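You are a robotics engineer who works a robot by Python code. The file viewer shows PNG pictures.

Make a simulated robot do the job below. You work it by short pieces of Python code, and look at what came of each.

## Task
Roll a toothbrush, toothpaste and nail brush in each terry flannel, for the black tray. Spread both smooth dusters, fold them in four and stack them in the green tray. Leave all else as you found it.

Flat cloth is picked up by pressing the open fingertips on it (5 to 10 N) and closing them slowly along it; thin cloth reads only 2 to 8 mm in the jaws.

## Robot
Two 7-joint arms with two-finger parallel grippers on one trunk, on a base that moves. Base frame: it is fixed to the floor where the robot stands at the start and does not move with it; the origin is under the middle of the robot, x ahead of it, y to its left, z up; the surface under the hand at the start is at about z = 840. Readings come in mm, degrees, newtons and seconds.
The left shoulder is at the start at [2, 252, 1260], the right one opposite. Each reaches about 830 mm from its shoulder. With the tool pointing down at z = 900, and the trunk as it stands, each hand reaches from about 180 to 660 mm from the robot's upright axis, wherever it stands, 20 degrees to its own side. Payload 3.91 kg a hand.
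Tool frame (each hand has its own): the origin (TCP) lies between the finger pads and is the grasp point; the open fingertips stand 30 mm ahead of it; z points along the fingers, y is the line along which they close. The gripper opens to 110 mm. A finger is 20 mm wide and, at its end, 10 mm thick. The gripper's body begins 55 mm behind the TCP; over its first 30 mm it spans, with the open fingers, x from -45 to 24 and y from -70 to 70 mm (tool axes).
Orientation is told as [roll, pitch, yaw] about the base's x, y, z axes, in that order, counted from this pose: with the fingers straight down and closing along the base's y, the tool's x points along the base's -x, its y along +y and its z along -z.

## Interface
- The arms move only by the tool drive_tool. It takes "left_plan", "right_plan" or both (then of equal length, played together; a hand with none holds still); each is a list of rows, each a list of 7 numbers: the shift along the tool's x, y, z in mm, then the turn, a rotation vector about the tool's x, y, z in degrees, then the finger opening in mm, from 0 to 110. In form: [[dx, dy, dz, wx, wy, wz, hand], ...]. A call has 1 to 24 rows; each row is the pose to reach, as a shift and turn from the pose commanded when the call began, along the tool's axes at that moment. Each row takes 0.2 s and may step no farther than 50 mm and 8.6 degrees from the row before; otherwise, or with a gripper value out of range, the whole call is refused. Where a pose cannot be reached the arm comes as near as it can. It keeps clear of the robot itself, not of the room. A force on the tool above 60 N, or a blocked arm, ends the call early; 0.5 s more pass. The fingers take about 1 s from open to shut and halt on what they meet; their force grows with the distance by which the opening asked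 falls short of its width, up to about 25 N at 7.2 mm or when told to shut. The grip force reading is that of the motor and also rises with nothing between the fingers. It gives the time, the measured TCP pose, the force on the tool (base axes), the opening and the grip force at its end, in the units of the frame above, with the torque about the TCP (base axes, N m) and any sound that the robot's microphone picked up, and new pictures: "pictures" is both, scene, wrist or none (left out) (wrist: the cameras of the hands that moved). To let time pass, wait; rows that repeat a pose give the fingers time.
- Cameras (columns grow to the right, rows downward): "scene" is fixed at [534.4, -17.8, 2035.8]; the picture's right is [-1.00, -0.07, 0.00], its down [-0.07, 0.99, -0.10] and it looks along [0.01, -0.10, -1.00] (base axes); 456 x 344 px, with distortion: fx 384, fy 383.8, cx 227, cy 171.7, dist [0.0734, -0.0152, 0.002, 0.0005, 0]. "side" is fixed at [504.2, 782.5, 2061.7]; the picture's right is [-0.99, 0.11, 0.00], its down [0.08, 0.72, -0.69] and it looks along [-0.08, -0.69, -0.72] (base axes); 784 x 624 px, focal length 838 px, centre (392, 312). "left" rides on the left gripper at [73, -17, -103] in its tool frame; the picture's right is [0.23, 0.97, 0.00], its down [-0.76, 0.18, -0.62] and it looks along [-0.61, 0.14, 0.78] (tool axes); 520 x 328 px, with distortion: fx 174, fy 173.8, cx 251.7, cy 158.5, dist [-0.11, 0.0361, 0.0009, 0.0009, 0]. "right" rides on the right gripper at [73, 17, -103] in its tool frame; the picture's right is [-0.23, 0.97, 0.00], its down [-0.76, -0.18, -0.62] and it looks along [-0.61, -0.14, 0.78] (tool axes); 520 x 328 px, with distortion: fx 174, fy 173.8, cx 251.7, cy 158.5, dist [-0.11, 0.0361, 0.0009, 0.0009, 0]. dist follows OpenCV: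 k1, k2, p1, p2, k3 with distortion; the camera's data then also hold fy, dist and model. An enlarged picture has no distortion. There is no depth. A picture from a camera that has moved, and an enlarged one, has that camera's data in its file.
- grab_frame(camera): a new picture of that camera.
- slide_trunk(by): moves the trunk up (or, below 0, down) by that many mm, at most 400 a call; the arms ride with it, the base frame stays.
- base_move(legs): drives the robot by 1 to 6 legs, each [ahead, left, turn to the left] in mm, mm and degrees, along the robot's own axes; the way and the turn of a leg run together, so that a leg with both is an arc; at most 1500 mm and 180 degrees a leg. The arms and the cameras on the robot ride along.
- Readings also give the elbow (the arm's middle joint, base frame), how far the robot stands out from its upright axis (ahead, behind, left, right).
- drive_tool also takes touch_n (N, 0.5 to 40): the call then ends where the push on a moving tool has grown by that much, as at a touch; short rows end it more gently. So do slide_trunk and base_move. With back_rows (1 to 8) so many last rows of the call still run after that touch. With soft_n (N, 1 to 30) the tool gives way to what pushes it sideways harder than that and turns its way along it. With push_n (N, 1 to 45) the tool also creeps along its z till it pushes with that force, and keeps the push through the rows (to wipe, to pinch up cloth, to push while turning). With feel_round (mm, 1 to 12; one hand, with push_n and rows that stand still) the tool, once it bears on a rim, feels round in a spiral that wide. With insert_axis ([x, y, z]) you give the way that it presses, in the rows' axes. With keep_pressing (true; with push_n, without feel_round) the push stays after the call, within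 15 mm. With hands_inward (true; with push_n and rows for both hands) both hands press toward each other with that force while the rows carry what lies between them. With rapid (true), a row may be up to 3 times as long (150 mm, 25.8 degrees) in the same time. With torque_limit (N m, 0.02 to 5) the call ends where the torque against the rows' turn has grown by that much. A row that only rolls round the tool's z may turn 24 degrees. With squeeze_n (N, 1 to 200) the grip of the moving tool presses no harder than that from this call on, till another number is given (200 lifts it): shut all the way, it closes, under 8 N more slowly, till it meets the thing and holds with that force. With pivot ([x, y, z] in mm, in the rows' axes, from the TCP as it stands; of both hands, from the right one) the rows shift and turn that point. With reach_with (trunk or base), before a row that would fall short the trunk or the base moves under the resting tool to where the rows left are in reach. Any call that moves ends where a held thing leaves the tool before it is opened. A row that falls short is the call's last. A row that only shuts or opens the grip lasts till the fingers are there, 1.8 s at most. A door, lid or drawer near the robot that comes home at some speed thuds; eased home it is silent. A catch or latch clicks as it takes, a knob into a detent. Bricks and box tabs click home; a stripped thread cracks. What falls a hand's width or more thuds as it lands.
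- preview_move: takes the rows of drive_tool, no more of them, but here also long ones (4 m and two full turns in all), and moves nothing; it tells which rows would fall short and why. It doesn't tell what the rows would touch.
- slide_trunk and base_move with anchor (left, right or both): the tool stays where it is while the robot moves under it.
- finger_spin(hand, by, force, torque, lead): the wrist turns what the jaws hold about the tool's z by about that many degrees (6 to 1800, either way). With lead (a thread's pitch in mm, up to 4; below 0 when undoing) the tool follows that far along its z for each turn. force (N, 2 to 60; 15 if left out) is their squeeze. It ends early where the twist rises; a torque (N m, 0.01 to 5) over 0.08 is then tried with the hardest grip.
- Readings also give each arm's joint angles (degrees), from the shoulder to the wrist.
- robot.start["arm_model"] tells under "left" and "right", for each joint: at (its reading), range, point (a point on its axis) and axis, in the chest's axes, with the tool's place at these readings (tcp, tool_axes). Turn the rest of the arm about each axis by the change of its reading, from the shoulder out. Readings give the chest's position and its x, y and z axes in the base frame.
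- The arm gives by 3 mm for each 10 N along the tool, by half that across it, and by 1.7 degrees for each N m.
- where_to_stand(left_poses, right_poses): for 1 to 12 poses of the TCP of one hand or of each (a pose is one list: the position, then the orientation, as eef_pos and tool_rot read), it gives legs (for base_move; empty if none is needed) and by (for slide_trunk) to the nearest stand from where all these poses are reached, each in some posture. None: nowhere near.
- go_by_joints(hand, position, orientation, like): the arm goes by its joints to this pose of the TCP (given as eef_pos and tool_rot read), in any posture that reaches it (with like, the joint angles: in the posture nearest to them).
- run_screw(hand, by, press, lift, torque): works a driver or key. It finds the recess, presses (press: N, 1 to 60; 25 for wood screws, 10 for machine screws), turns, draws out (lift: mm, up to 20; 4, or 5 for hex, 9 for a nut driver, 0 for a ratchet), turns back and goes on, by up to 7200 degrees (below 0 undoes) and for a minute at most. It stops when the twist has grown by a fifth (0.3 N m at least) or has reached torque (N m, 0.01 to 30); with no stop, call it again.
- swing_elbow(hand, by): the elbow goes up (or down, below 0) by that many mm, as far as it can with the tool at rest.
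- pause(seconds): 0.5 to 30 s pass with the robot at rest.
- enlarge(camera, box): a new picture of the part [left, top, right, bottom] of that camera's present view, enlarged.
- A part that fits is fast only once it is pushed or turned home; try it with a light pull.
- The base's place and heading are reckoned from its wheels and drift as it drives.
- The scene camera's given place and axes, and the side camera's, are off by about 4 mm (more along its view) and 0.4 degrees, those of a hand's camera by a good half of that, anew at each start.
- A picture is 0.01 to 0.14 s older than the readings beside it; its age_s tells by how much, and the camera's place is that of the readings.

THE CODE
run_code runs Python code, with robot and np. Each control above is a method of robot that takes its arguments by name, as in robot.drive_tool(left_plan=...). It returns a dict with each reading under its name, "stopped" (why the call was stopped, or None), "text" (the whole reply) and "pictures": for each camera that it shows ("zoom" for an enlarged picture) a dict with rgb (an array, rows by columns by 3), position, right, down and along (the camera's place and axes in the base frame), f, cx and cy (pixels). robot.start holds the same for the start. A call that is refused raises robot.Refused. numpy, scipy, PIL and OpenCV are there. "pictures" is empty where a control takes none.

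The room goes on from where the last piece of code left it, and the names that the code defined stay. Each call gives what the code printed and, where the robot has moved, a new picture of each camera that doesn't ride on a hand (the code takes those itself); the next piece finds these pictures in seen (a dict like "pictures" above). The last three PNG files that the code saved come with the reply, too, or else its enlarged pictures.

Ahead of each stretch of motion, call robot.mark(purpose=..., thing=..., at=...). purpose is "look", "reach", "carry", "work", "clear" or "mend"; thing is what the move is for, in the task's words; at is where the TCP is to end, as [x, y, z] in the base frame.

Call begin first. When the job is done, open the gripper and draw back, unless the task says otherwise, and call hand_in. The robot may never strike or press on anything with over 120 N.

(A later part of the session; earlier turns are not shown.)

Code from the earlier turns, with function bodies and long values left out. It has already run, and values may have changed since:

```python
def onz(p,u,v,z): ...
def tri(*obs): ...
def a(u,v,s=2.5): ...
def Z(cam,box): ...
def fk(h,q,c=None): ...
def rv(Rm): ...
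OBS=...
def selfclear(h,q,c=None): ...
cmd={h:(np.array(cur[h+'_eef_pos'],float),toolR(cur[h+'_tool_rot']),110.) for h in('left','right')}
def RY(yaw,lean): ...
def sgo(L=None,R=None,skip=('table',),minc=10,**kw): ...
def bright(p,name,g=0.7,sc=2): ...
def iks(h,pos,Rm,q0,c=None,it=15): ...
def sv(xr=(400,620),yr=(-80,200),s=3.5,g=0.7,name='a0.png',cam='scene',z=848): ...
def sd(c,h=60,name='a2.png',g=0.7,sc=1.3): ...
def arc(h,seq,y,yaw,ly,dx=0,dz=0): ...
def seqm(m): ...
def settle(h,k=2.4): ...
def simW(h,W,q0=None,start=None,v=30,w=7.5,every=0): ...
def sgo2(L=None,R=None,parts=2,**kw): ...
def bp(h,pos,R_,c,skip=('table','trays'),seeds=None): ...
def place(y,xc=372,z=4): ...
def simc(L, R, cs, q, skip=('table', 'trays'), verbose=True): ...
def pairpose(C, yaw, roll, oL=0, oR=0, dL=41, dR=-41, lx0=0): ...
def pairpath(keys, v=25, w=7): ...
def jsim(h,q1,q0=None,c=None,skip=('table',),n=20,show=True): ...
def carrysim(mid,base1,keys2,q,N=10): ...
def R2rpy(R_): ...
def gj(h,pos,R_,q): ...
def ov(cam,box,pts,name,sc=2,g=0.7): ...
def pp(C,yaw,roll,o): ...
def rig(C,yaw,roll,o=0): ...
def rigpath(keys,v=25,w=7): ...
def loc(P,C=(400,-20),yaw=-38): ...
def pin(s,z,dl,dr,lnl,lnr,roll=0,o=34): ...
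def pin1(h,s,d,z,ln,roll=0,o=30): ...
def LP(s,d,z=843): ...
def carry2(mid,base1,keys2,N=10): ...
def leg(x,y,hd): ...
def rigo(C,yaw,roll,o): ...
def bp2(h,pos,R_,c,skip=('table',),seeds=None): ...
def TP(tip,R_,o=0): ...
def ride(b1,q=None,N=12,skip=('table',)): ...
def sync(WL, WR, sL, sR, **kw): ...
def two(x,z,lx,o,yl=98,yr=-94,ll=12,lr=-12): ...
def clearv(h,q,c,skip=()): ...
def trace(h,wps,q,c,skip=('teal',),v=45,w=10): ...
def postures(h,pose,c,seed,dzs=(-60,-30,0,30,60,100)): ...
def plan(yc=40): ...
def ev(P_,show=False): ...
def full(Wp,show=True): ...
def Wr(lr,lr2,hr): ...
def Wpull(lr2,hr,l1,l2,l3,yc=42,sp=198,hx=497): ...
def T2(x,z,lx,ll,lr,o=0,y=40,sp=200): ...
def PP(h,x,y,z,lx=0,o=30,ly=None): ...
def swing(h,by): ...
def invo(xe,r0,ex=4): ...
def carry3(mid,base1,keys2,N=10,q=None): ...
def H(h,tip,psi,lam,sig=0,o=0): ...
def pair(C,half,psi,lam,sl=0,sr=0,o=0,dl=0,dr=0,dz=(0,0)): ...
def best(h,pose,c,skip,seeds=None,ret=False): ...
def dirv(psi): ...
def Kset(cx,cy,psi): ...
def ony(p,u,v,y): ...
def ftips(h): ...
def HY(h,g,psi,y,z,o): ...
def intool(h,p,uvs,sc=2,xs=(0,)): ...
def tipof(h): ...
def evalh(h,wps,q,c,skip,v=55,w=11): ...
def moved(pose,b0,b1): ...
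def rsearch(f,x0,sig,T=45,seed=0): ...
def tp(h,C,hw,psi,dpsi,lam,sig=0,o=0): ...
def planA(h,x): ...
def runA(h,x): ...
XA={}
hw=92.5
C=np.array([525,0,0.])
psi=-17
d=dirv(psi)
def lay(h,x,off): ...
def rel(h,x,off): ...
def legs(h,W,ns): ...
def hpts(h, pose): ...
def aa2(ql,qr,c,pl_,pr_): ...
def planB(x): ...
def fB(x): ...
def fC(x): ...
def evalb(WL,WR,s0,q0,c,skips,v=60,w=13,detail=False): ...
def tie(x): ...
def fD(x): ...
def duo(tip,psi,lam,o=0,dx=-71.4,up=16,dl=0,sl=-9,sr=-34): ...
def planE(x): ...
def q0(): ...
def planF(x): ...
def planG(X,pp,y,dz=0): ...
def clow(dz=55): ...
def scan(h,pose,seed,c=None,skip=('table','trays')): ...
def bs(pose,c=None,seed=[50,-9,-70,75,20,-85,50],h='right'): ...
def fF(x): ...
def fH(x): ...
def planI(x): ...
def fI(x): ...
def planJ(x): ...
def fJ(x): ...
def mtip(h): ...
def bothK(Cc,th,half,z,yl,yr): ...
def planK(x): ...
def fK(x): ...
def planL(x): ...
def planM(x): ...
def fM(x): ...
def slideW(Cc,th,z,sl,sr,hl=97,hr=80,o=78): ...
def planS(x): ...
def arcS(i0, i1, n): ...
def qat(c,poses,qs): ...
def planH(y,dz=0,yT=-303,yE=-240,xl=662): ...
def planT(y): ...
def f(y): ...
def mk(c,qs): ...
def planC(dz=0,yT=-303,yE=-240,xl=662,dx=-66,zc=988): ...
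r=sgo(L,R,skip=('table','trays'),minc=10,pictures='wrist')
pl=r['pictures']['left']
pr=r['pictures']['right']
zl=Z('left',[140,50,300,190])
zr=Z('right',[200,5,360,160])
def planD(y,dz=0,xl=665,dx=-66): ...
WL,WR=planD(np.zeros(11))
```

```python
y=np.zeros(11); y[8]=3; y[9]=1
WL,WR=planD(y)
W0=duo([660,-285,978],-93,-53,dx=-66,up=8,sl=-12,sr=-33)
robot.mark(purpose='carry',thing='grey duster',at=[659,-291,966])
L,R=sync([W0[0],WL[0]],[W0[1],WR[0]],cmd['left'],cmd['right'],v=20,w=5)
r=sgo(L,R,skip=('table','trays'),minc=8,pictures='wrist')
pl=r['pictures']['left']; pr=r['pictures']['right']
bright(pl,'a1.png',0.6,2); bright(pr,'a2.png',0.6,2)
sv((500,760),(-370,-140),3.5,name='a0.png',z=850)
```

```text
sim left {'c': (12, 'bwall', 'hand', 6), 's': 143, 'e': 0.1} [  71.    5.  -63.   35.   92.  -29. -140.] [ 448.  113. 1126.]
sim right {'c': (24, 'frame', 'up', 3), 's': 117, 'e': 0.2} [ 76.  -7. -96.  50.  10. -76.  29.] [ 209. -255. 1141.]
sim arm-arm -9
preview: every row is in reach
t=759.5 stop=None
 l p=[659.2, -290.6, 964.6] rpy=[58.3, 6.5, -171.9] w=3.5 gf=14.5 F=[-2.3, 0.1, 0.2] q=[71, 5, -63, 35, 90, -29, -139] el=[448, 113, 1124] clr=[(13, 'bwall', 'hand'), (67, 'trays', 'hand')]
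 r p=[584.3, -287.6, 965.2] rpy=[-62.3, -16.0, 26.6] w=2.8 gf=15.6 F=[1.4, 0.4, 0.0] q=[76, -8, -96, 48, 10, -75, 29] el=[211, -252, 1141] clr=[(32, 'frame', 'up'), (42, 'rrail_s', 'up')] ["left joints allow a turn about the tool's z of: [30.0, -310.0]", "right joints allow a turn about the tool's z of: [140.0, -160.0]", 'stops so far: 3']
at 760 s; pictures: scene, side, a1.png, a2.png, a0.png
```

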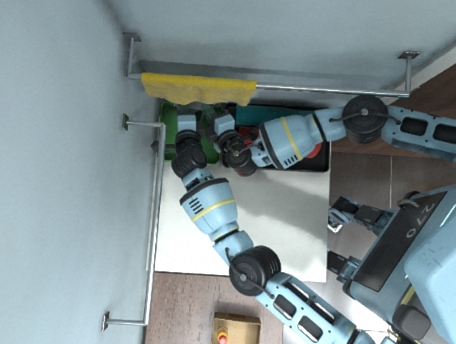

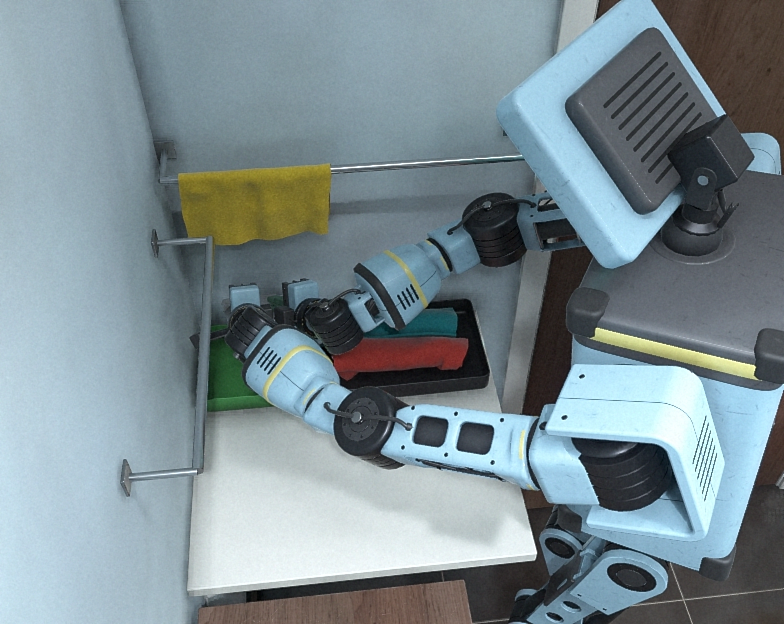

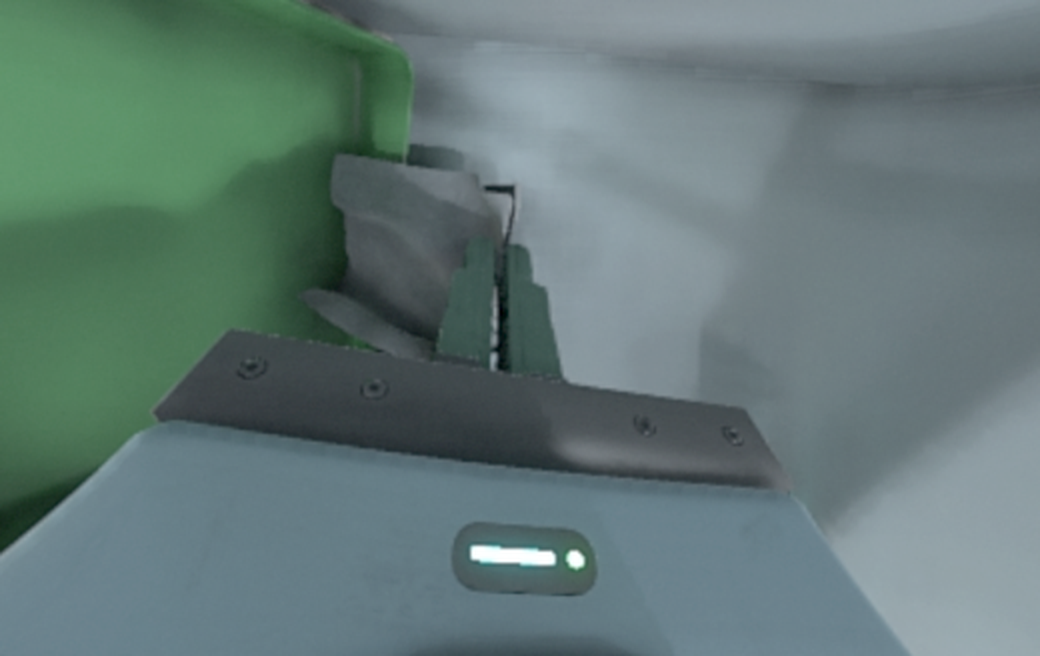

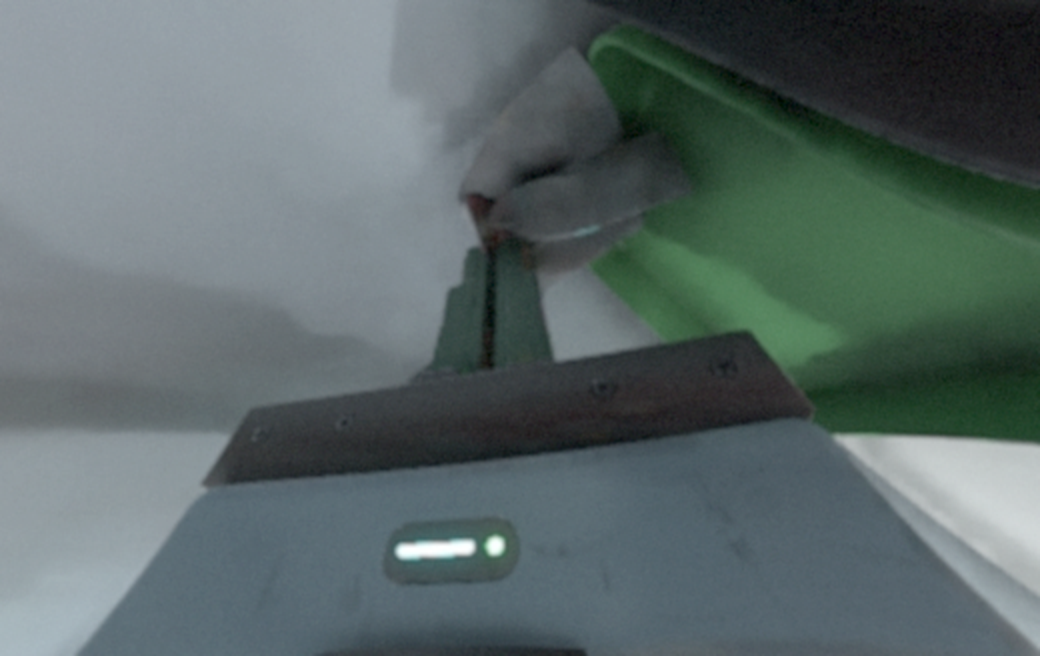

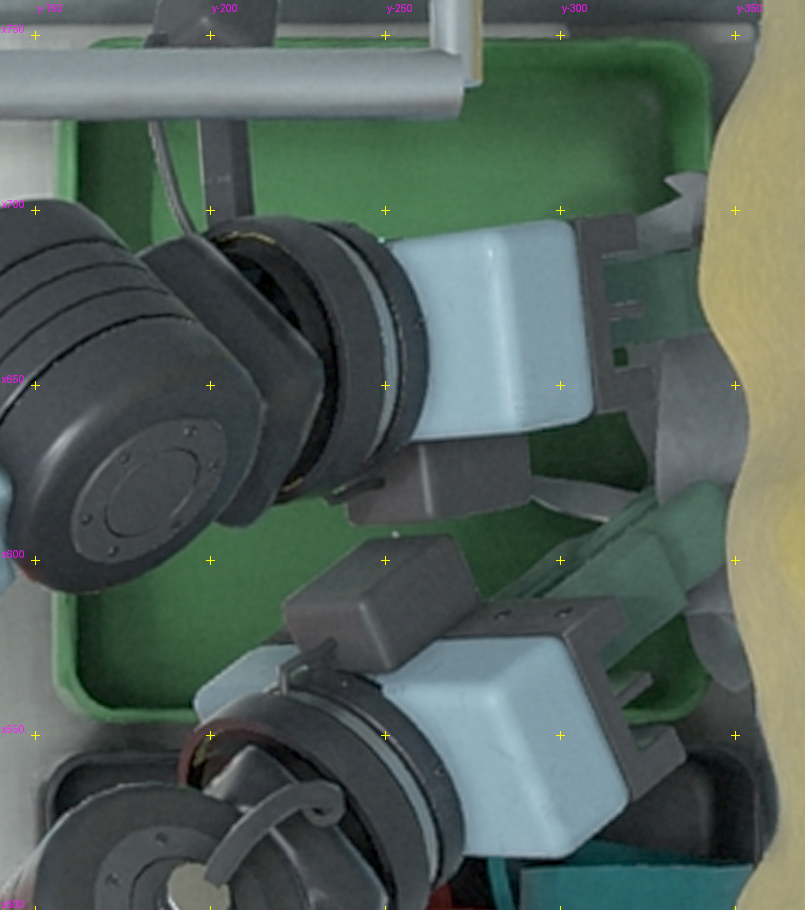

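```python
robot.mark(purpose='carry',thing='grey duster',at=[660,-222,910])
K=[duo([665,-310,941],-92,-57,dx=-66,up=8,sl=-12,sr=-33),duo([665,-272,927],-92,-52,dx=-66,up=8,dl=3,sl=-12,sr=-33),duo([665,-241,892],-92,-43,dx=-66,up=7,dl=6,sl=-12,sr=-32)]
L=legs('left',[k[0] for k in K],[1,3,4]); R=legs('right',[k[1] for k in K],[1,3,4])
r=sgo(L,R,skip=('table','trays'),minc=8,pictures='wrist')
pl=r['pictures']['left']; pr=r['pictures']['right']
bright(pl,'a1.png',0.6,2); bright(pr,'a2.png',0.6,2)
sv((500,760),(-370,-140),3.5,name='a0.png',z=850)
```

```text
sim left {'c': (12, 'bwall', 'hand', 0), 's': 143, 'e': 0.3} [  70.   16.  -74.   49.   77.  -36. -119.] [ 472.  166. 1119.]
sim right {'c': (33, 'frame', 'up', 0), 's': 105, 'e': 0.2} [ 72. -10. -88.  48.  18. -69.  33.] [ 209. -231. 1122.]
sim arm-arm -9
preview: every row is in reach
t=761.6 stop=None
 l p=[659.0, -220.5, 913.2] rpy=[43.7, 8.9, -173.8] w=3.5 gf=15.1 F=[-3.6, -0.2, 0.6] q=[71, 16, -76, 49, 78, -35, -119] el=[474, 168, 1121] clr=[(14, 'bwall', 'hand'), (37, 'trays', 'hand')]
 r p=[583.7, -221.1, 915.1] rpy=[-41.8, -24.3, 18.7] w=2.8 gf=15.5 F=[2.7, 0.5, 0.2] q=[71, -11, -87, 46, 17, -69, 32] el=[209, -227, 1120] clr=[(37, 'black', 'hand'), (42, 'trays', 'hand')] ["left joints allow a turn about the tool's z of: [50.0, -320.0]", "right joints allow a turn about the tool's z of: [130.0, -170.0]", 'stops so far: 3']
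at 762 s; pictures: scene, side, a1.png, a2.png, a0.png
```

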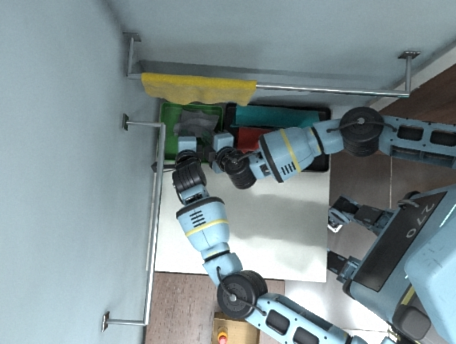

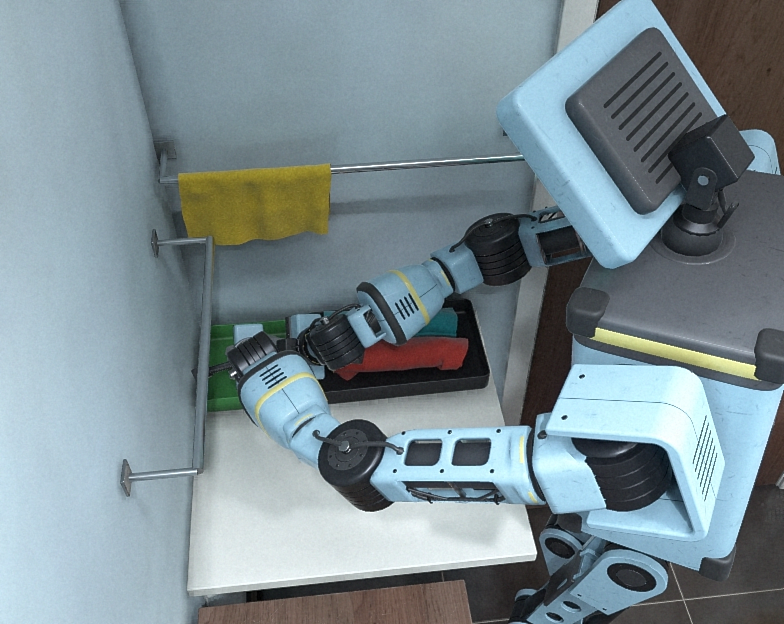

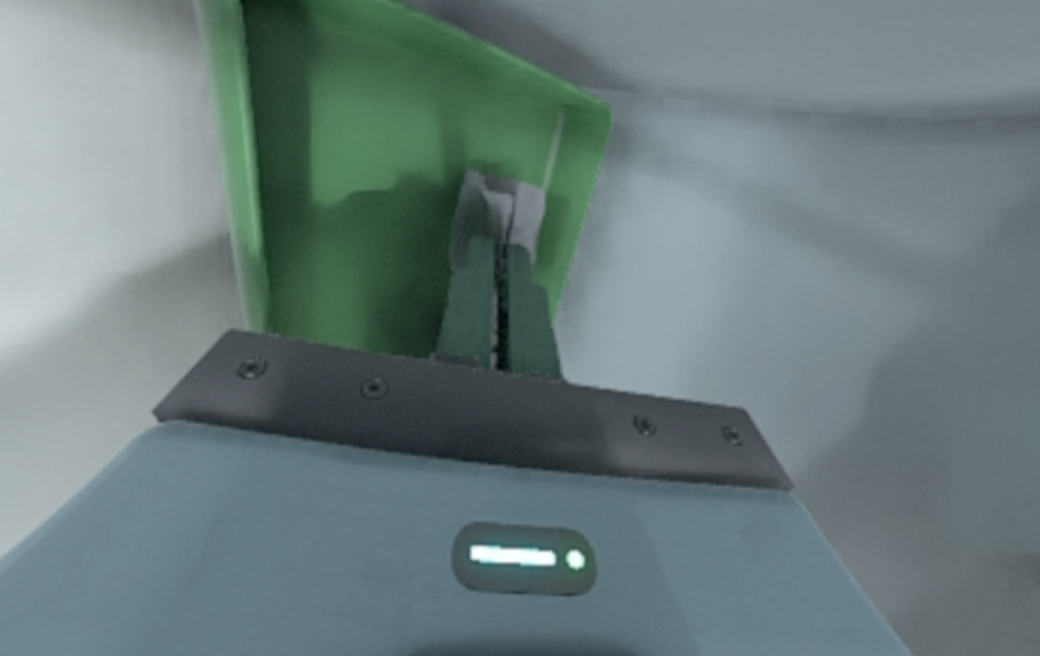

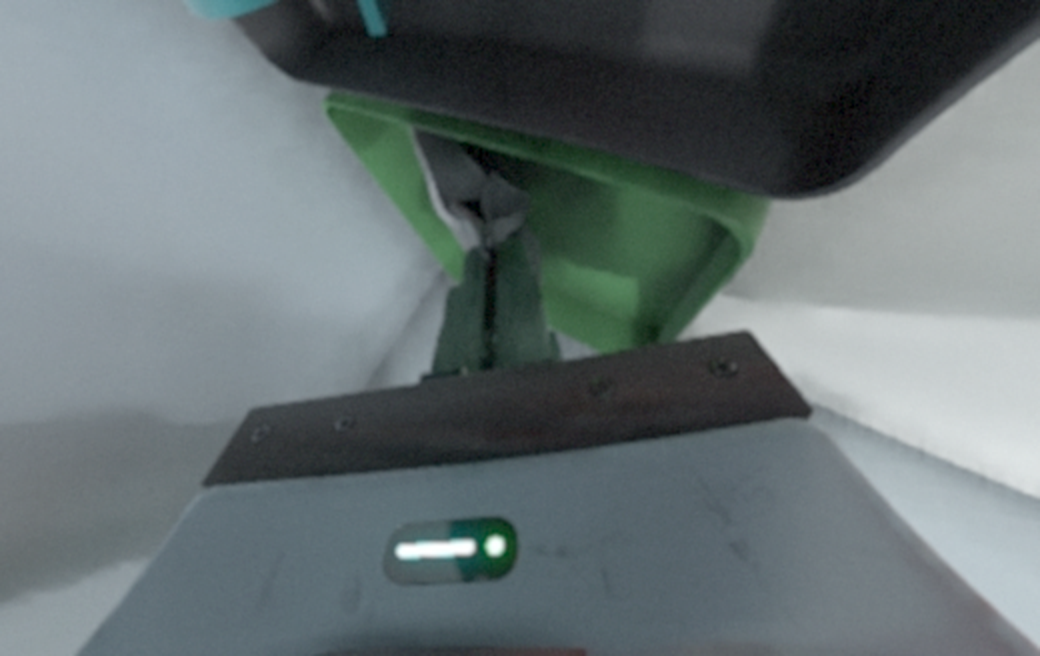

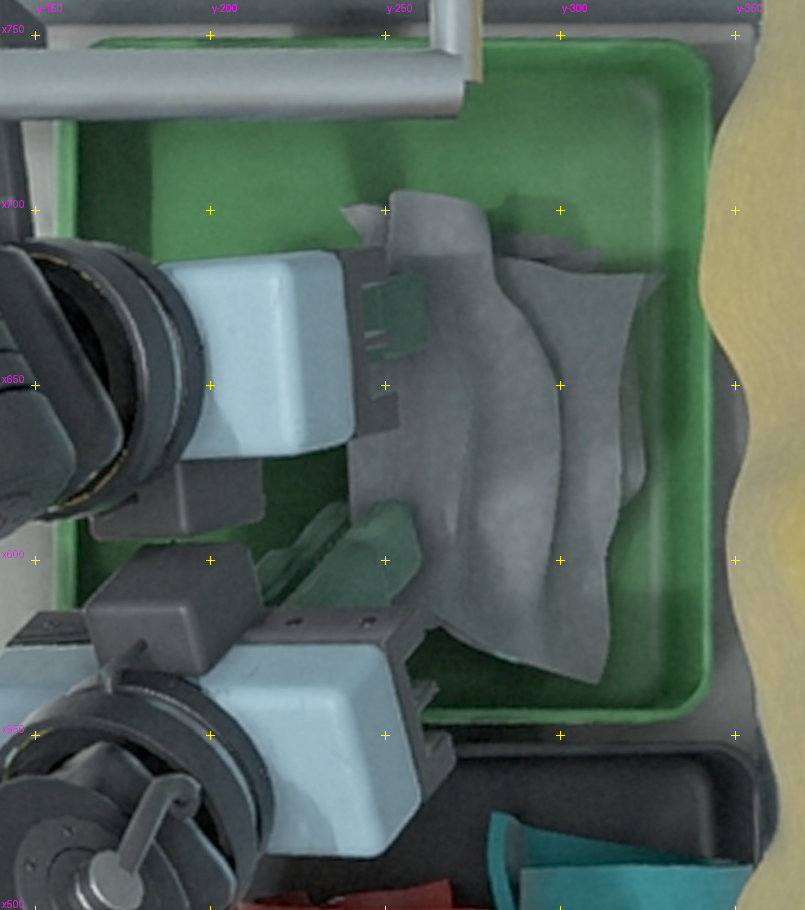

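```python
robot.mark(purpose='carry',thing='grey duster',at=[660,-199,881])
K=[duo([665,-219,868],-92,-37,dx=-66,up=6,dl=8,sl=-12,sr=-31),duo([665,-213,856],-92,-36,dx=-66,up=5,dl=9,sl=-12,sr=-31)]
evalb([k[0] for k in K],[k[1] for k in K],cmd,q0(),None,('table','trays'),detail=True)
L=legs('left',[k[0] for k in K],[3,2]); R=legs('right',[k[1] for k in K],[3,2])
r=sgo(L,R,skip=('table','trays'),minc=5,pictures='wrist')
pl=r['pictures']['left']; pr=r['pictures']['right']
bright(pl,'a1.png',0.6,2); bright(pr,'a2.png',0.6,2)
sv((500,760),(-370,-140),3.5,name='a0.png',z=848)
```

```text
0 (28, 'bwall hand') (19, 'j2') 30 [71, 16, -78, 49, 76, -39, -117] [69, -12, -84, 44, 21, -65, 32] [207, -220, 1113]
1 (29, 'bwall hand') (15, 'j2') 29 [70, 16, -78, 48, 76, -38, -118] [68, -13, -84, 42, 21, -63, 32] [206, -215, 1108]
sim left {'c': (13, 'bwall', 'hand', 0), 's': 166, 'e': 0.2} [  70.   16.  -78.   48.   76.  -38. -118.] [ 472.  169. 1117.]
sim right {'c': (18, 'black', 'hand', 4), 's': 96, 'e': 0.2} [ 68. -13. -84.  42.  21. -63.  32.] [ 206. -215. 1108.]
sim arm-arm 3
preview: every row is in reach
t=763.2 stop=None
 l p=[658.7, -195.2, 879.1] rpy=[36.4, 9.9, -175.1] w=3.5 gf=14.4 F=[-2.5, 0.5, 0.0] q=[70, 16, -78, 48, 75, -39, -118] el=[472, 170, 1116] clr=[(14, 'bwall', 'hand'), (19, 'trays', 'hand')]
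 r p=[583.9, -198.9, 880.0] rpy=[-30.9, -26.7, 13.5] w=2.8 gf=14.6 F=[2.2, 0.0, 0.6] q=[68, -13, -83, 41, 21, -63, 31] el=[206, -212, 1107] clr=[(16, 'black', 'hand'), (21, 'trays', 'hand')] ["left joints allow a turn about the tool's z of: [50.0, -320.0]", "right joints allow a turn about the tool's z of: [110.0, -180.0]", 'stops so far: 3']
at 763 s; pictures: scene, side, a1.png, a2.png, a0.png
```

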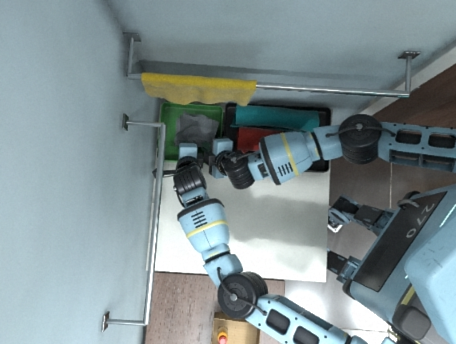

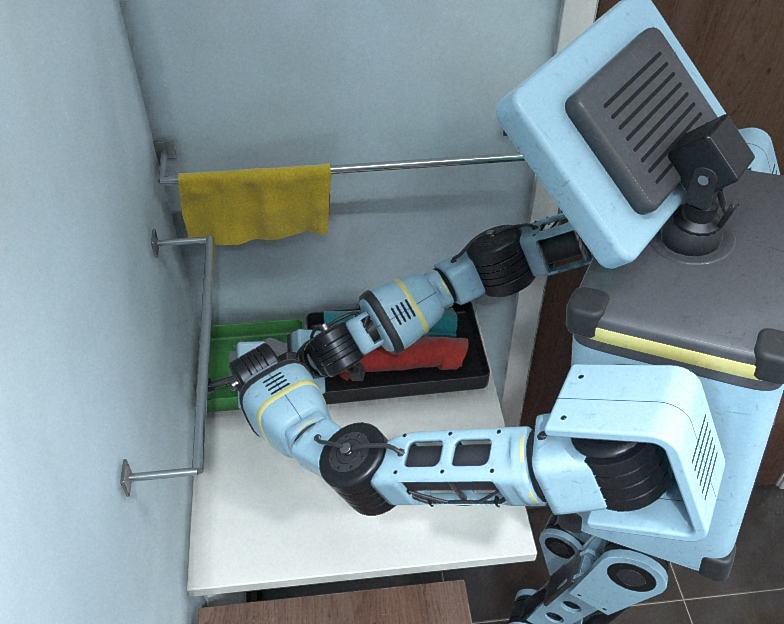

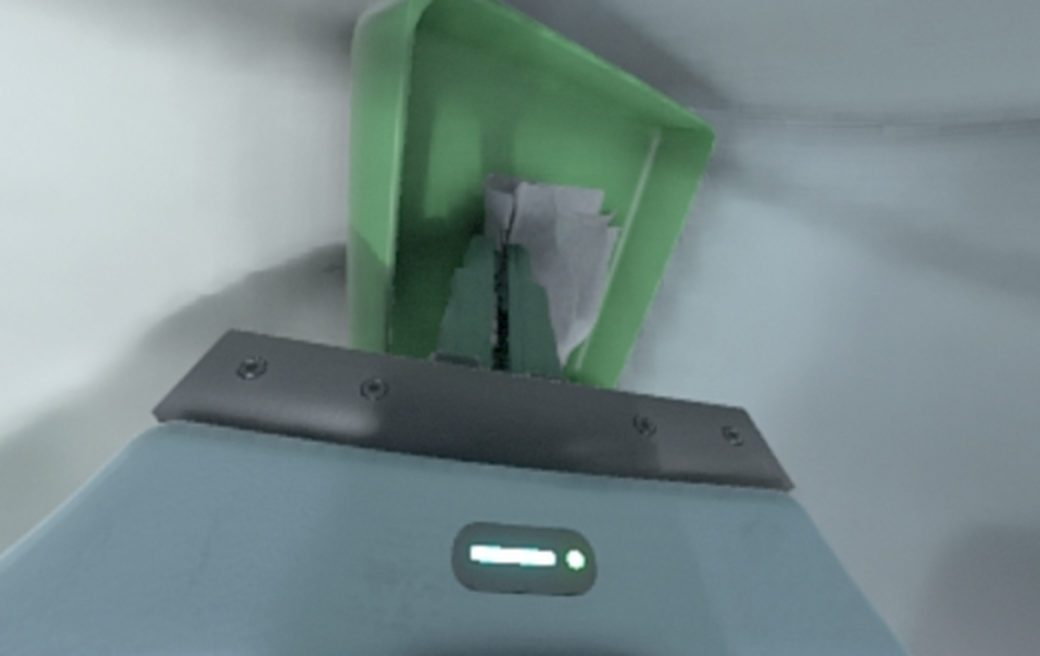

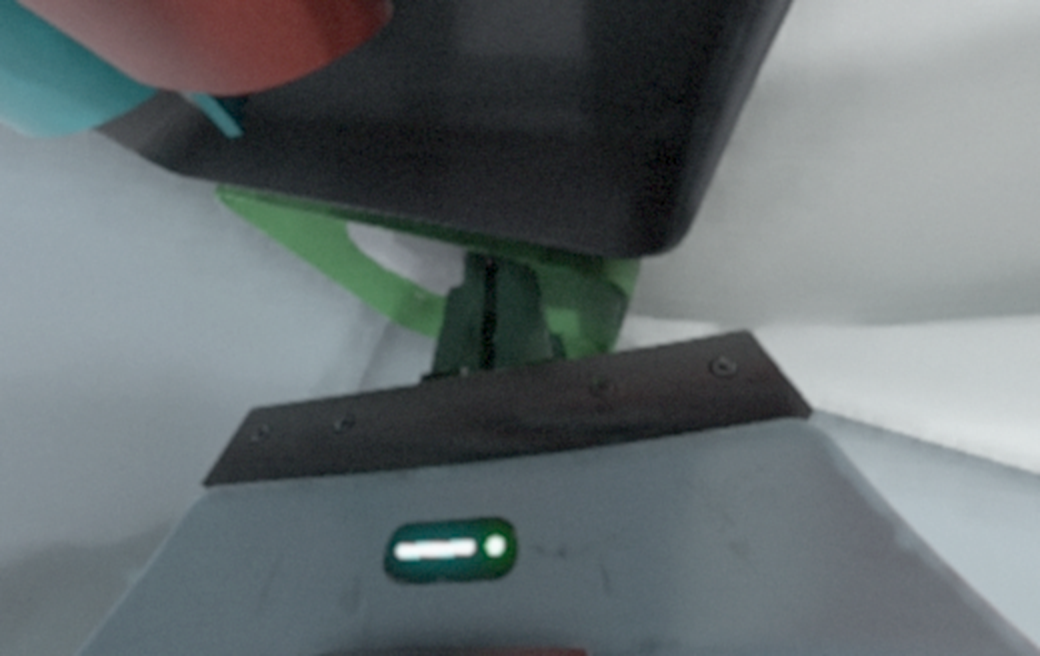

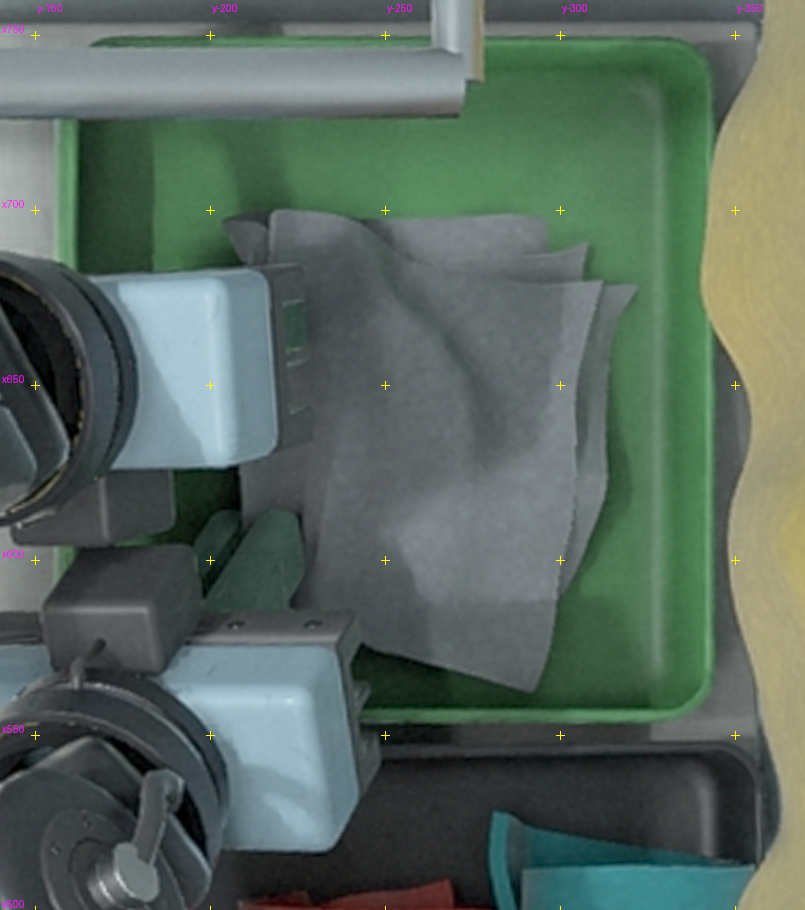

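```python
robot.mark(purpose='clear',thing='grey duster',at=[640,-140,950])
K=[duo([665,-213,856],-92,-36,14,dx=-66,up=5,dl=9,sl=-12,sr=-31),duo([665,-201,859],-92,-36,14,dx=-66,up=5,dl=9,sl=-12,sr=-31),duo([663,-188,884],-92,-34,14,dx=-67,up=5,dl=9,sl=-12,sr=-31),duo([645,-160,925],-94,-26,16,dx=-70,up=5,dl=9,sl=-12,sr=-31)]
evalb([k[0] for k in K],[k[1] for k in K],cmd,q0(),None,('table','trays'),detail=True)
L=legs('left',[k[0] for k in K],[2,2,2,2]); R=legs('right',[k[1] for k in K],[2,2,2,2])
L=[K[0][0]]+L[1:]; R=[K[0][1]]+R[1:]
r=sgo(L,R,skip=('table','trays'),minc=5,pictures='wrist')
pl=r['pictures']['left']; pr=r['pictures']['right']
bright(pl,'a1.png',0.6,2); bright(pr,'a2.png',0.6,2)
sv((500,760),(-370,-140),3.5,name='a0.png',z=848)
```

```text
0 (29, 'bwall hand') (15, 'j2') 29 [70, 16, -78, 48, 75, -39, -118] [68, -13, -83, 42, 21, -63, 32] [206, -214, 1107]
1 (29, 'bwall hand') (9, 'j2') 29 [70, 19, -78, 52, 74, -39, -116] [68, -14, -83, 43, 21, -64, 33] [207, -209, 1108]
2 (31, 'bwall hand') (21, 'j2') 30 [72, 23, -80, 60, 72, -43, -110] [69, -12, -82, 50, 22, -69, 33] [207, -222, 1113]
3 (46, 'bwall hand') (38, 'frame up') 33 [78, 28, -82, 71, 70, -55, -103] [70, -7, -77, 65, 26, -78, 37] [200, -248, 1115]
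sim left {'c': (14, 'bwall', 'hand', 0), 's': 166, 'e': 0.2} [  78.   28.  -82.   71.   70.  -55. -104.] [ 504.  225. 1161.]
sim right {'c': (18, 'black', 'hand', 0), 's': 95, 'e': 0} [ 74.  -6. -85.  65.  33. -75.  42.] [ 206. -257. 1136.]
sim arm-arm 4
preview: every row is in reach
t=770.7 stop=None
 l p=[639.9, -146.3, 950.9] rpy=[26.2, 11.3, -178.8] w=14.5 gf=0.2 F=[0.1, -0.2, -0.2] q=[78, 28, -83, 72, 70, -55, -103] el=[506, 225, 1164] clr=[(33, 'bwall', 'hand'), (40, 'brail', 'wrist')]
 r p=[560.6, -147.3, 951.5] rpy=[-19.7, -28.8, 5.7] w=16.8 gf=0.0 F=[-0.9, 0.6, 0.4] q=[71, -7, -78, 64, 28, -77, 38] el=[202, -248, 1119] clr=[(34, 'frame', 'up'), (50, 'rwall', 'up')] ["left joints allow a turn about the tool's z of: [70.0, -310.0]", "right joints allow a turn about the tool's z of: [110.0, -180.0]", 'stops so far: 3']
at 771 s; pictures: scene, side, a1.png, a2.png, a0.png
```

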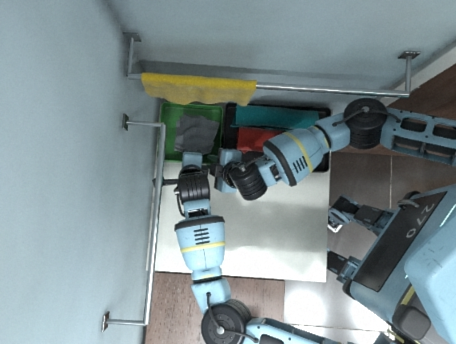

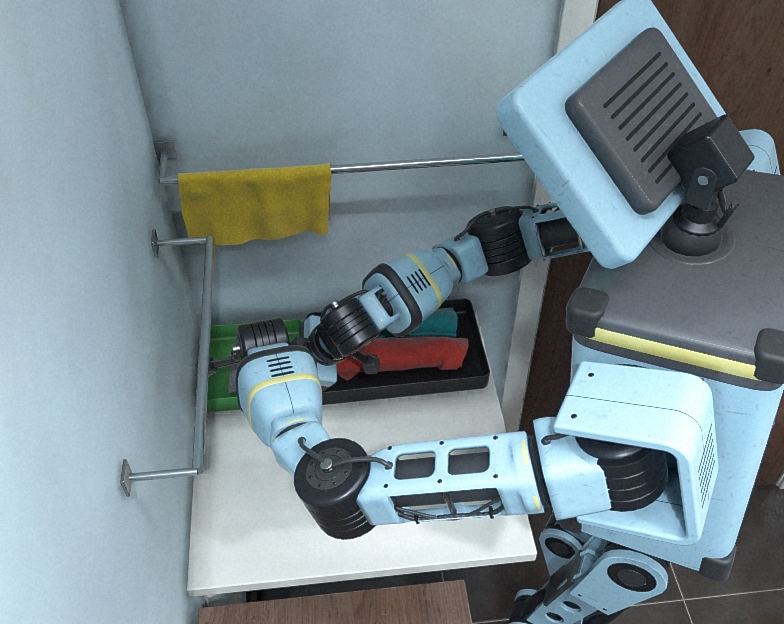

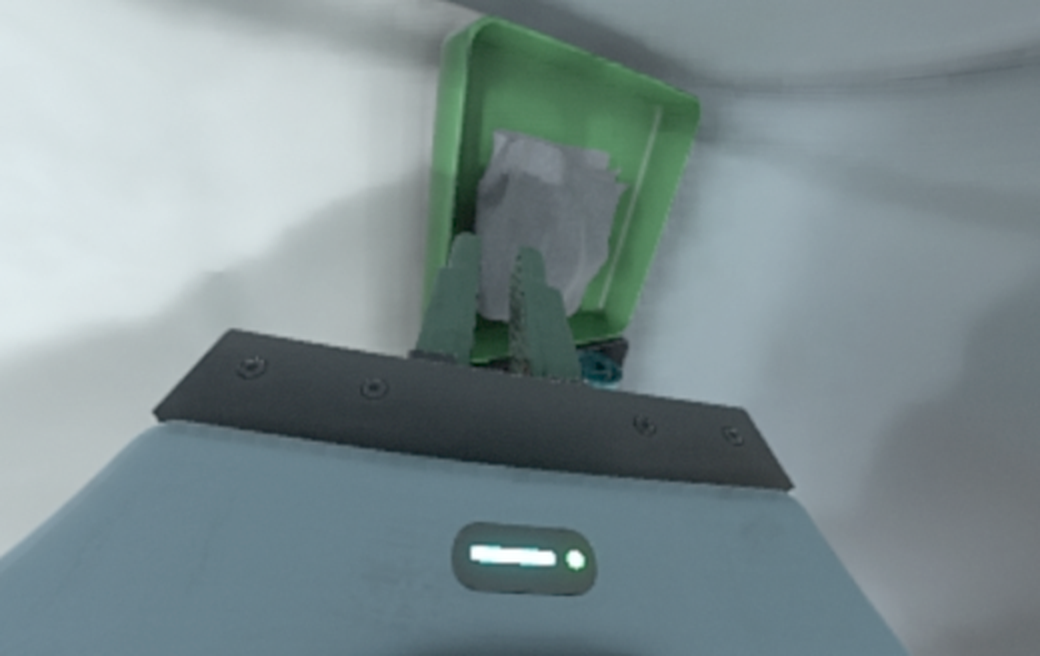

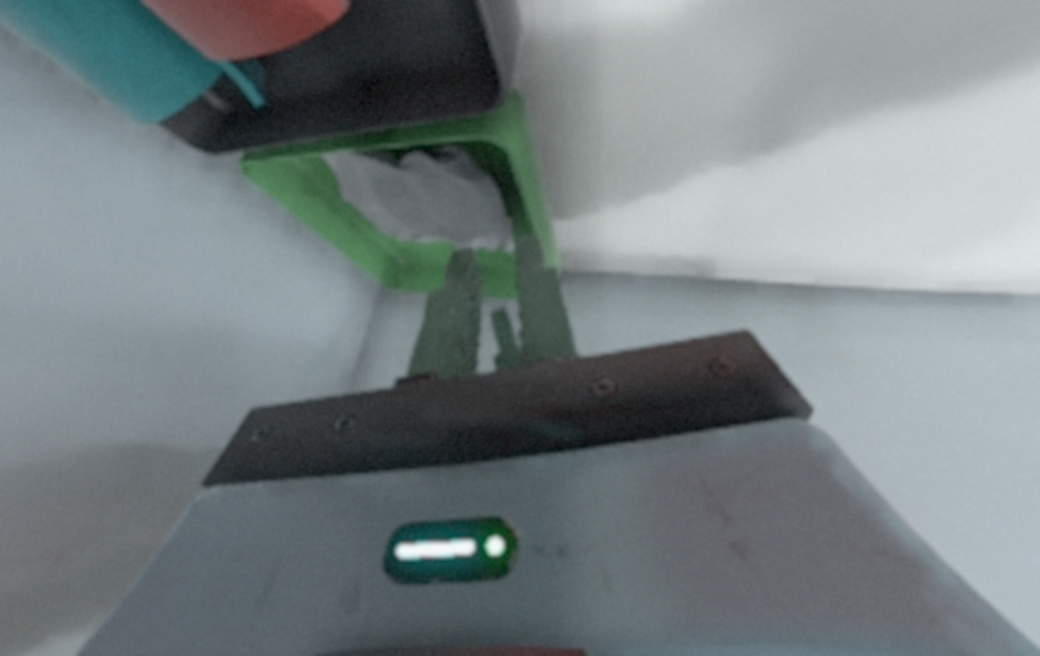

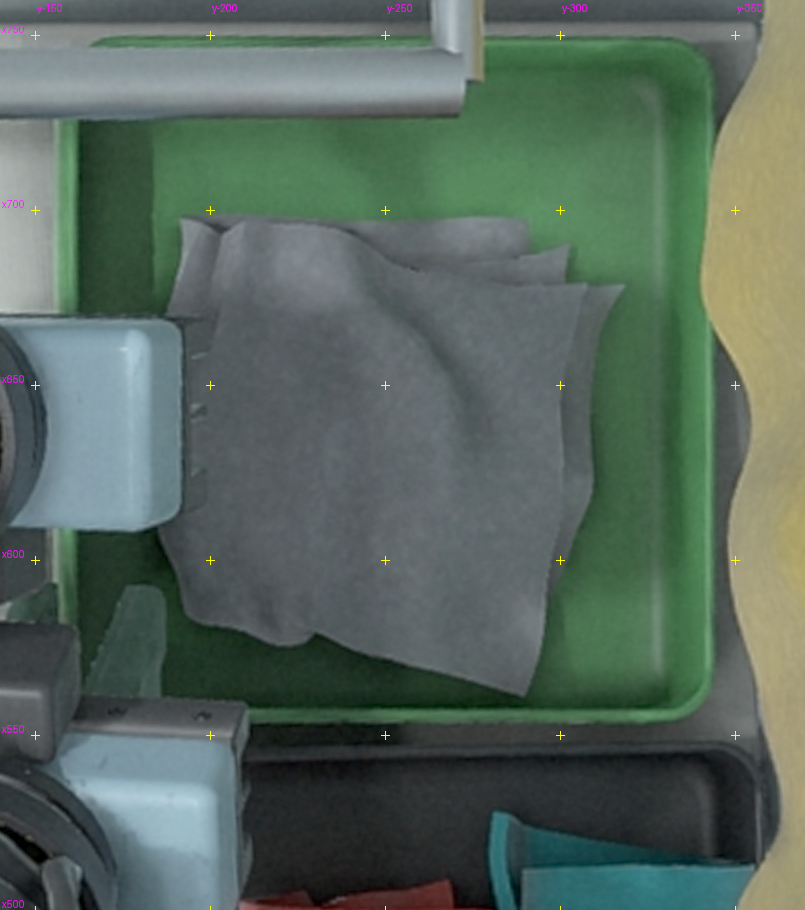

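```python
zl=Z('left',[215,45,345,175]); bright(zl,'a1.png',0.7,1.6)
zs=sd([610,-275,1190],150,'a2.png',g=0.9,sc=1.3)
sv((440,760),(-400,-220),3.2,name='a0.png',z=1150)
print(XA, C, psi, hw, d)
```

```text
{'left': array([  10.09640547, -100.24486019,  -18.93743276,  -68.00949006,
          0.17749536,   -8.8954192 ,  -67.19181913,   -4.21418107,
         -3.75427508,  -43.53346846,   -6.74764506,    1.23239075,
        -11.86511024]), 'right': array([ 2.48405532e+01, -9.24741067e+01,  1.00398431e+01, -8.11771293e+01,
       -1.78319457e+00,  2.53788787e+00, -6.37533923e+01,  5.43852130e-02,
        6.07505877e+00, -4.43312830e+01, -4.58771491e+00, -2.79759609e-02,
       -1.14408590e+01])} [525.   0.   0.] -17 92.5 [ 0.95630476 -0.2923717   0.        ]
at 771 s; pictures: a1.png, a2.png, a0.png
```

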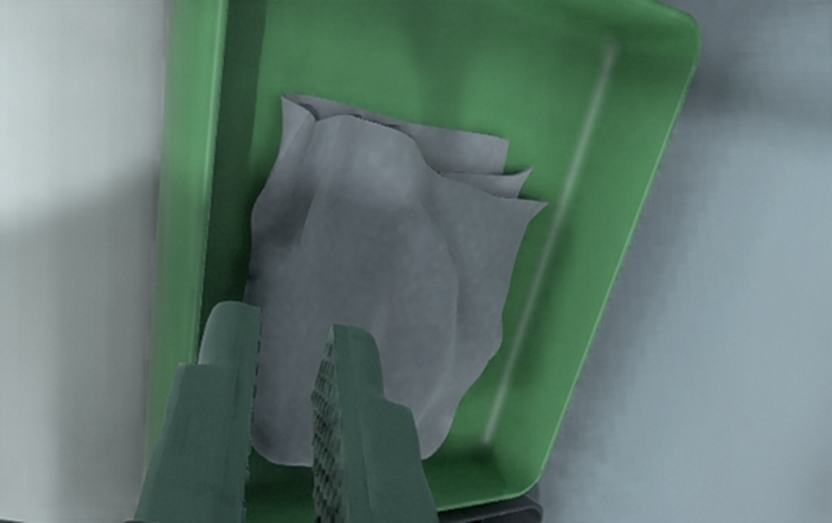

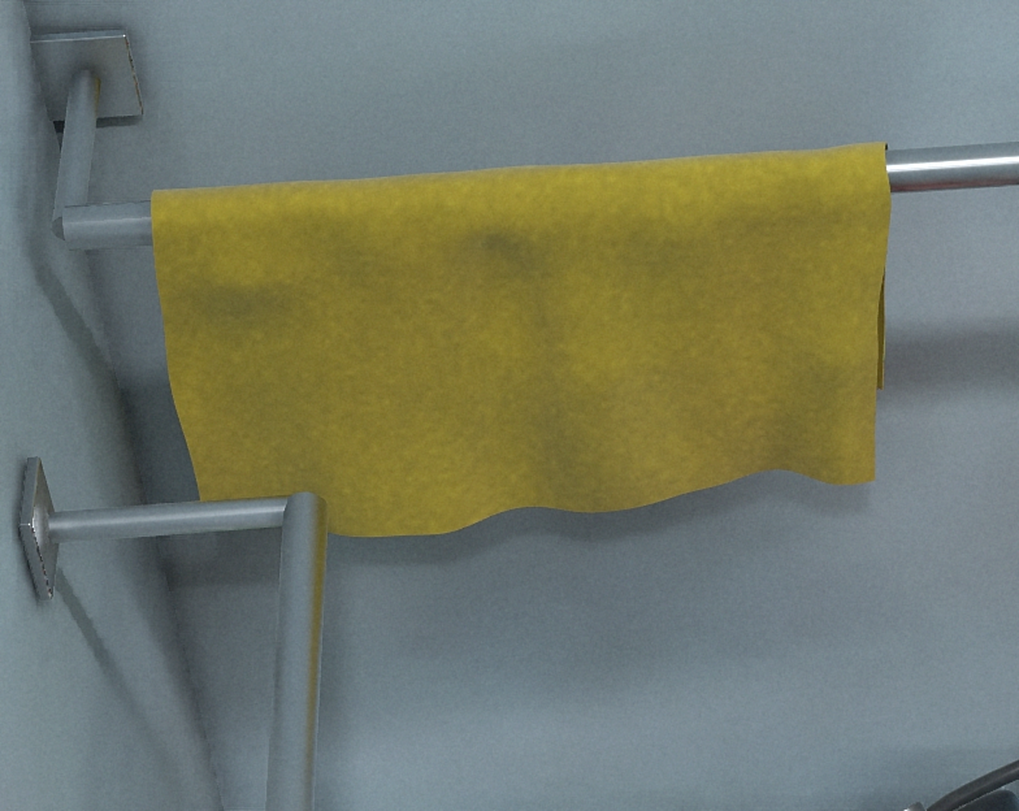

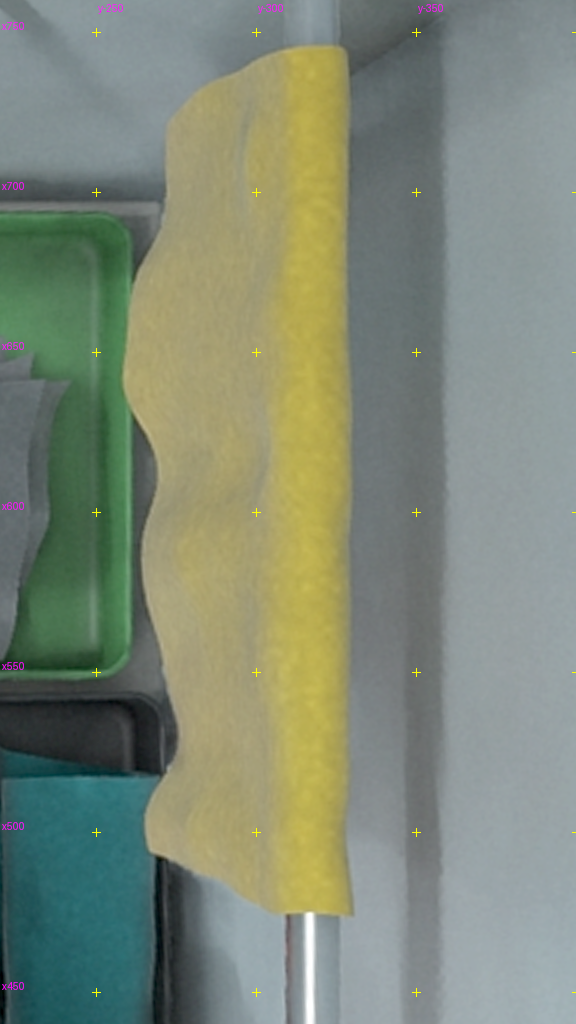

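```python
gR=np.array([513.,-276,1146]); gL=np.array([698.,-272,1141])
hovL=HY('left',gL,-55,gL[1]+40,gL[2]+9,44); hovR=HY('right',gR,-58,gR[1]+40,gR[2]+9,44)
grL=HY('left',gL,-55,gL[1]-10,gL[2]+23,44); grR=HY('right',gR,-58,gR[1]-10,gR[2]+23,44)
print(bs(hovR,None,seed=[47,-2,-68,83,-82,-90,-11])); print(bs(grR,None,seed=[47,-2,-68,83,-82,-90,-11]))
def planR(x):
    WL=[H('left',[630+x[0],-110+x[1],965+x[2]],-75+x[3],-55+x[4],-6+x[5],30),H('left',[640+x[6],-170+x[7],1070+x[8]],-60+x[9],-92+x[10],x[11],44),hovL]
    WR=[H('right',[470+x[12],-140+x[13],945+x[14]],-50+x[15],-55+x[16],-15+x[17],30),H('right',[444+x[18],-182+x[19],1070+x[20]],-42+x[21],-88+x[22],x[23],44),hovR]
    return WL,WR
SK=('yellow',)
WL,WR=planR(np.zeros(24)); evalb(WL+[grL],WR+[grR],cmd,q0(),None,SK,detail=True);
```

```text
(60, (61, 'frame', 'up'), 65, [44, -4, -61, 84, -85, -84, -13], [119, -219, 1004])
(43, (28, 'yellow', 'hand'), 90, [51, -2, -60, 78, -79, -81, -9], [137, -248, 1030])
0 (53, 'bwall hand') (-27, 'frame up') 54 [63, 48, -73, 98, 46, -32, -68] [76, 4, -104, 101, 11, -93, 25] [178, -312, 1134]
1 (51, 'err') (-27, 'frame up') 126 [38, 29, -39, 97, -4, -16, -46] [109, -13, -134, 109, 28, -112, 55] [234, -237, 1306]
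2 (51, 'box up') (-479, 'err') 12 [40, -2, -14, 74, -25, 13, -56] [112, -21, -144, 82, 30, -113, 49] [241, -197, 1315]
3 (43, 'bwall hand') (-293, 'err') 7 [52, -8, -9, 53, -25, 21, -61] [109, -16, -145, 77, 21, -113, 46] [238, -228, 1298]
at 771 s; pictures: none, as the robot has not moved
```

```python
qa=np.array(q0()['right'],float); qb=iks('right',hovR[0],hovR[1],np.array([44,-4,-61,84,-85,-84,-13.]),None)[0]
def invH(h,pos,Rm):
    # recover tip,psi,lam,sig numerically
    from scipy.optimize import least_squares
    best=None
    for p0 in ([-60,-40,0],[-40,-100,0],[-90,-20,-20]):
        s=least_squares(lambda v: rv(H(h,[0,0,0],*v)[1]@Rm.T),p0)
        if best is None or s.cost<best.cost-1e-9: best=s
    return (pos+Rm@[0,0,30]).round(),best.x.round()
for t in np.linspace(0,1,9):
    q=qa+(qb-qa)*t; P,Rr,ax=fk('right',q,None); print(round(t,2),invH('right',P[7],Rr),clearv('right',q,None,()),selfclear('right',q,None),P[3].round())
```

```text
0.0 (array([ 575., -155.,  927.]), array([-94., -17., -30.])) (34, 'frame', 'up') 111 [ 202. -248. 1120.]
0.12 (array([ 585., -172.,  942.]), array([-91., -28., -36.])) (34, 'frame', 'up') 107 [ 194. -246. 1103.]
0.25 (array([ 591., -188.,  963.]), array([-91., -40., -41.])) (37, 'frame', 'up') 103 [ 186. -243. 1087.]
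0.38 (array([ 591., -202.,  989.]), array([-93., -51., -47.])) (40, 'frame', 'up') 98 [ 176. -240. 1072.]
0.5 (array([ 585., -215., 1020.]), array([-101.,  -63.,  -56.])) (43, 'frame', 'up') 92 [ 166. -237. 1057.]
0.62 (array([ 572., -225., 1054.]), array([-120.,  -73.,  -75.])) (47, 'frame', 'up') 86 [ 155. -233. 1043.]
0.75 (array([ 551., -233., 1089.]), array([  11., -102.,   58.])) (51, 'frame', 'up') 80 [ 144. -229. 1029.]
0.88 (array([ 523., -237., 1123.]), array([ -37., -107.,   15.])) (56, 'frame', 'up') 73 [ 132. -224. 1016.]
1.0 (array([ 488., -236., 1155.]), array([ -58., -117.,    0.])) (61, 'frame', 'up') 65 [ 119. -219. 1004.]
at 771 s; pictures: none, as the robot has not moved
```

```python
def jpath(h,qa,qb,ts,o0,o1):
    W=[]
    for t in ts:
        P,Rr,ax=fk(h,qa+(qb-qa)*t,None); W.append((P[7],Rr,o0+(o1-o0)*t))
    return W
WR=jpath('right',qa,qb,[.25,.5,.75],16,44)+[hovR]
qla=np.array(q0()['left'],float)
for seed in ([40,-2,-14,74,-25,13,-56],[60,20,-60,80,70,30,-150],[50,10,-40,80,-60,30,0]):
    print(bs(hovL,None,seed=seed,h='left'))
WL,_=planR(np.zeros(24)); WL=[WL[0],WL[1],hovL,hovL]
evalb(WL,WR,cmd,q0(),None,SK,detail=True);
```

```text
(78, (63, 'bwall', 'hand'), 194, [84, 24, -107, 74, 116, 59, -122], [506, 203, 1180])
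(78, (63, 'bwall', 'hand'), 187, [94, 20, -125, 74, 127, 68, -116], [507, 178, 1224])
(78, (63, 'bwall', 'hand'), 185, [67, 25, -77, 74, 98, 43, -129], [481, 222, 1106])
0 (53, 'err') (24, 'frame up') 22 [64, 48, -73, 99, 46, -32, -68] [75, -5, -90, 69, 13, -78, 37] [203, -263, 1134]
1 (51, 'err') (14, 'frame up') 17 [38, 29, -39, 97, -5, -16, -45] [80, -4, -100, 74, 0, -87, 36] [207, -274, 1155]
2 (54, 'err') (13, 'frame up') -1 [40, -2, -13, 74, -27, 13, -54] [40, -11, -51, 79, -71, -70, -6] [124, -178, 1000]
3 (54, 'err') (32, 'j2') 0 [40, -2, -13, 74, -27, 13, -54] [41, -6, -58, 84, -89, -80, -13] [113, -206, 997]
at 771 s; pictures: none, as the robot has not moved
```

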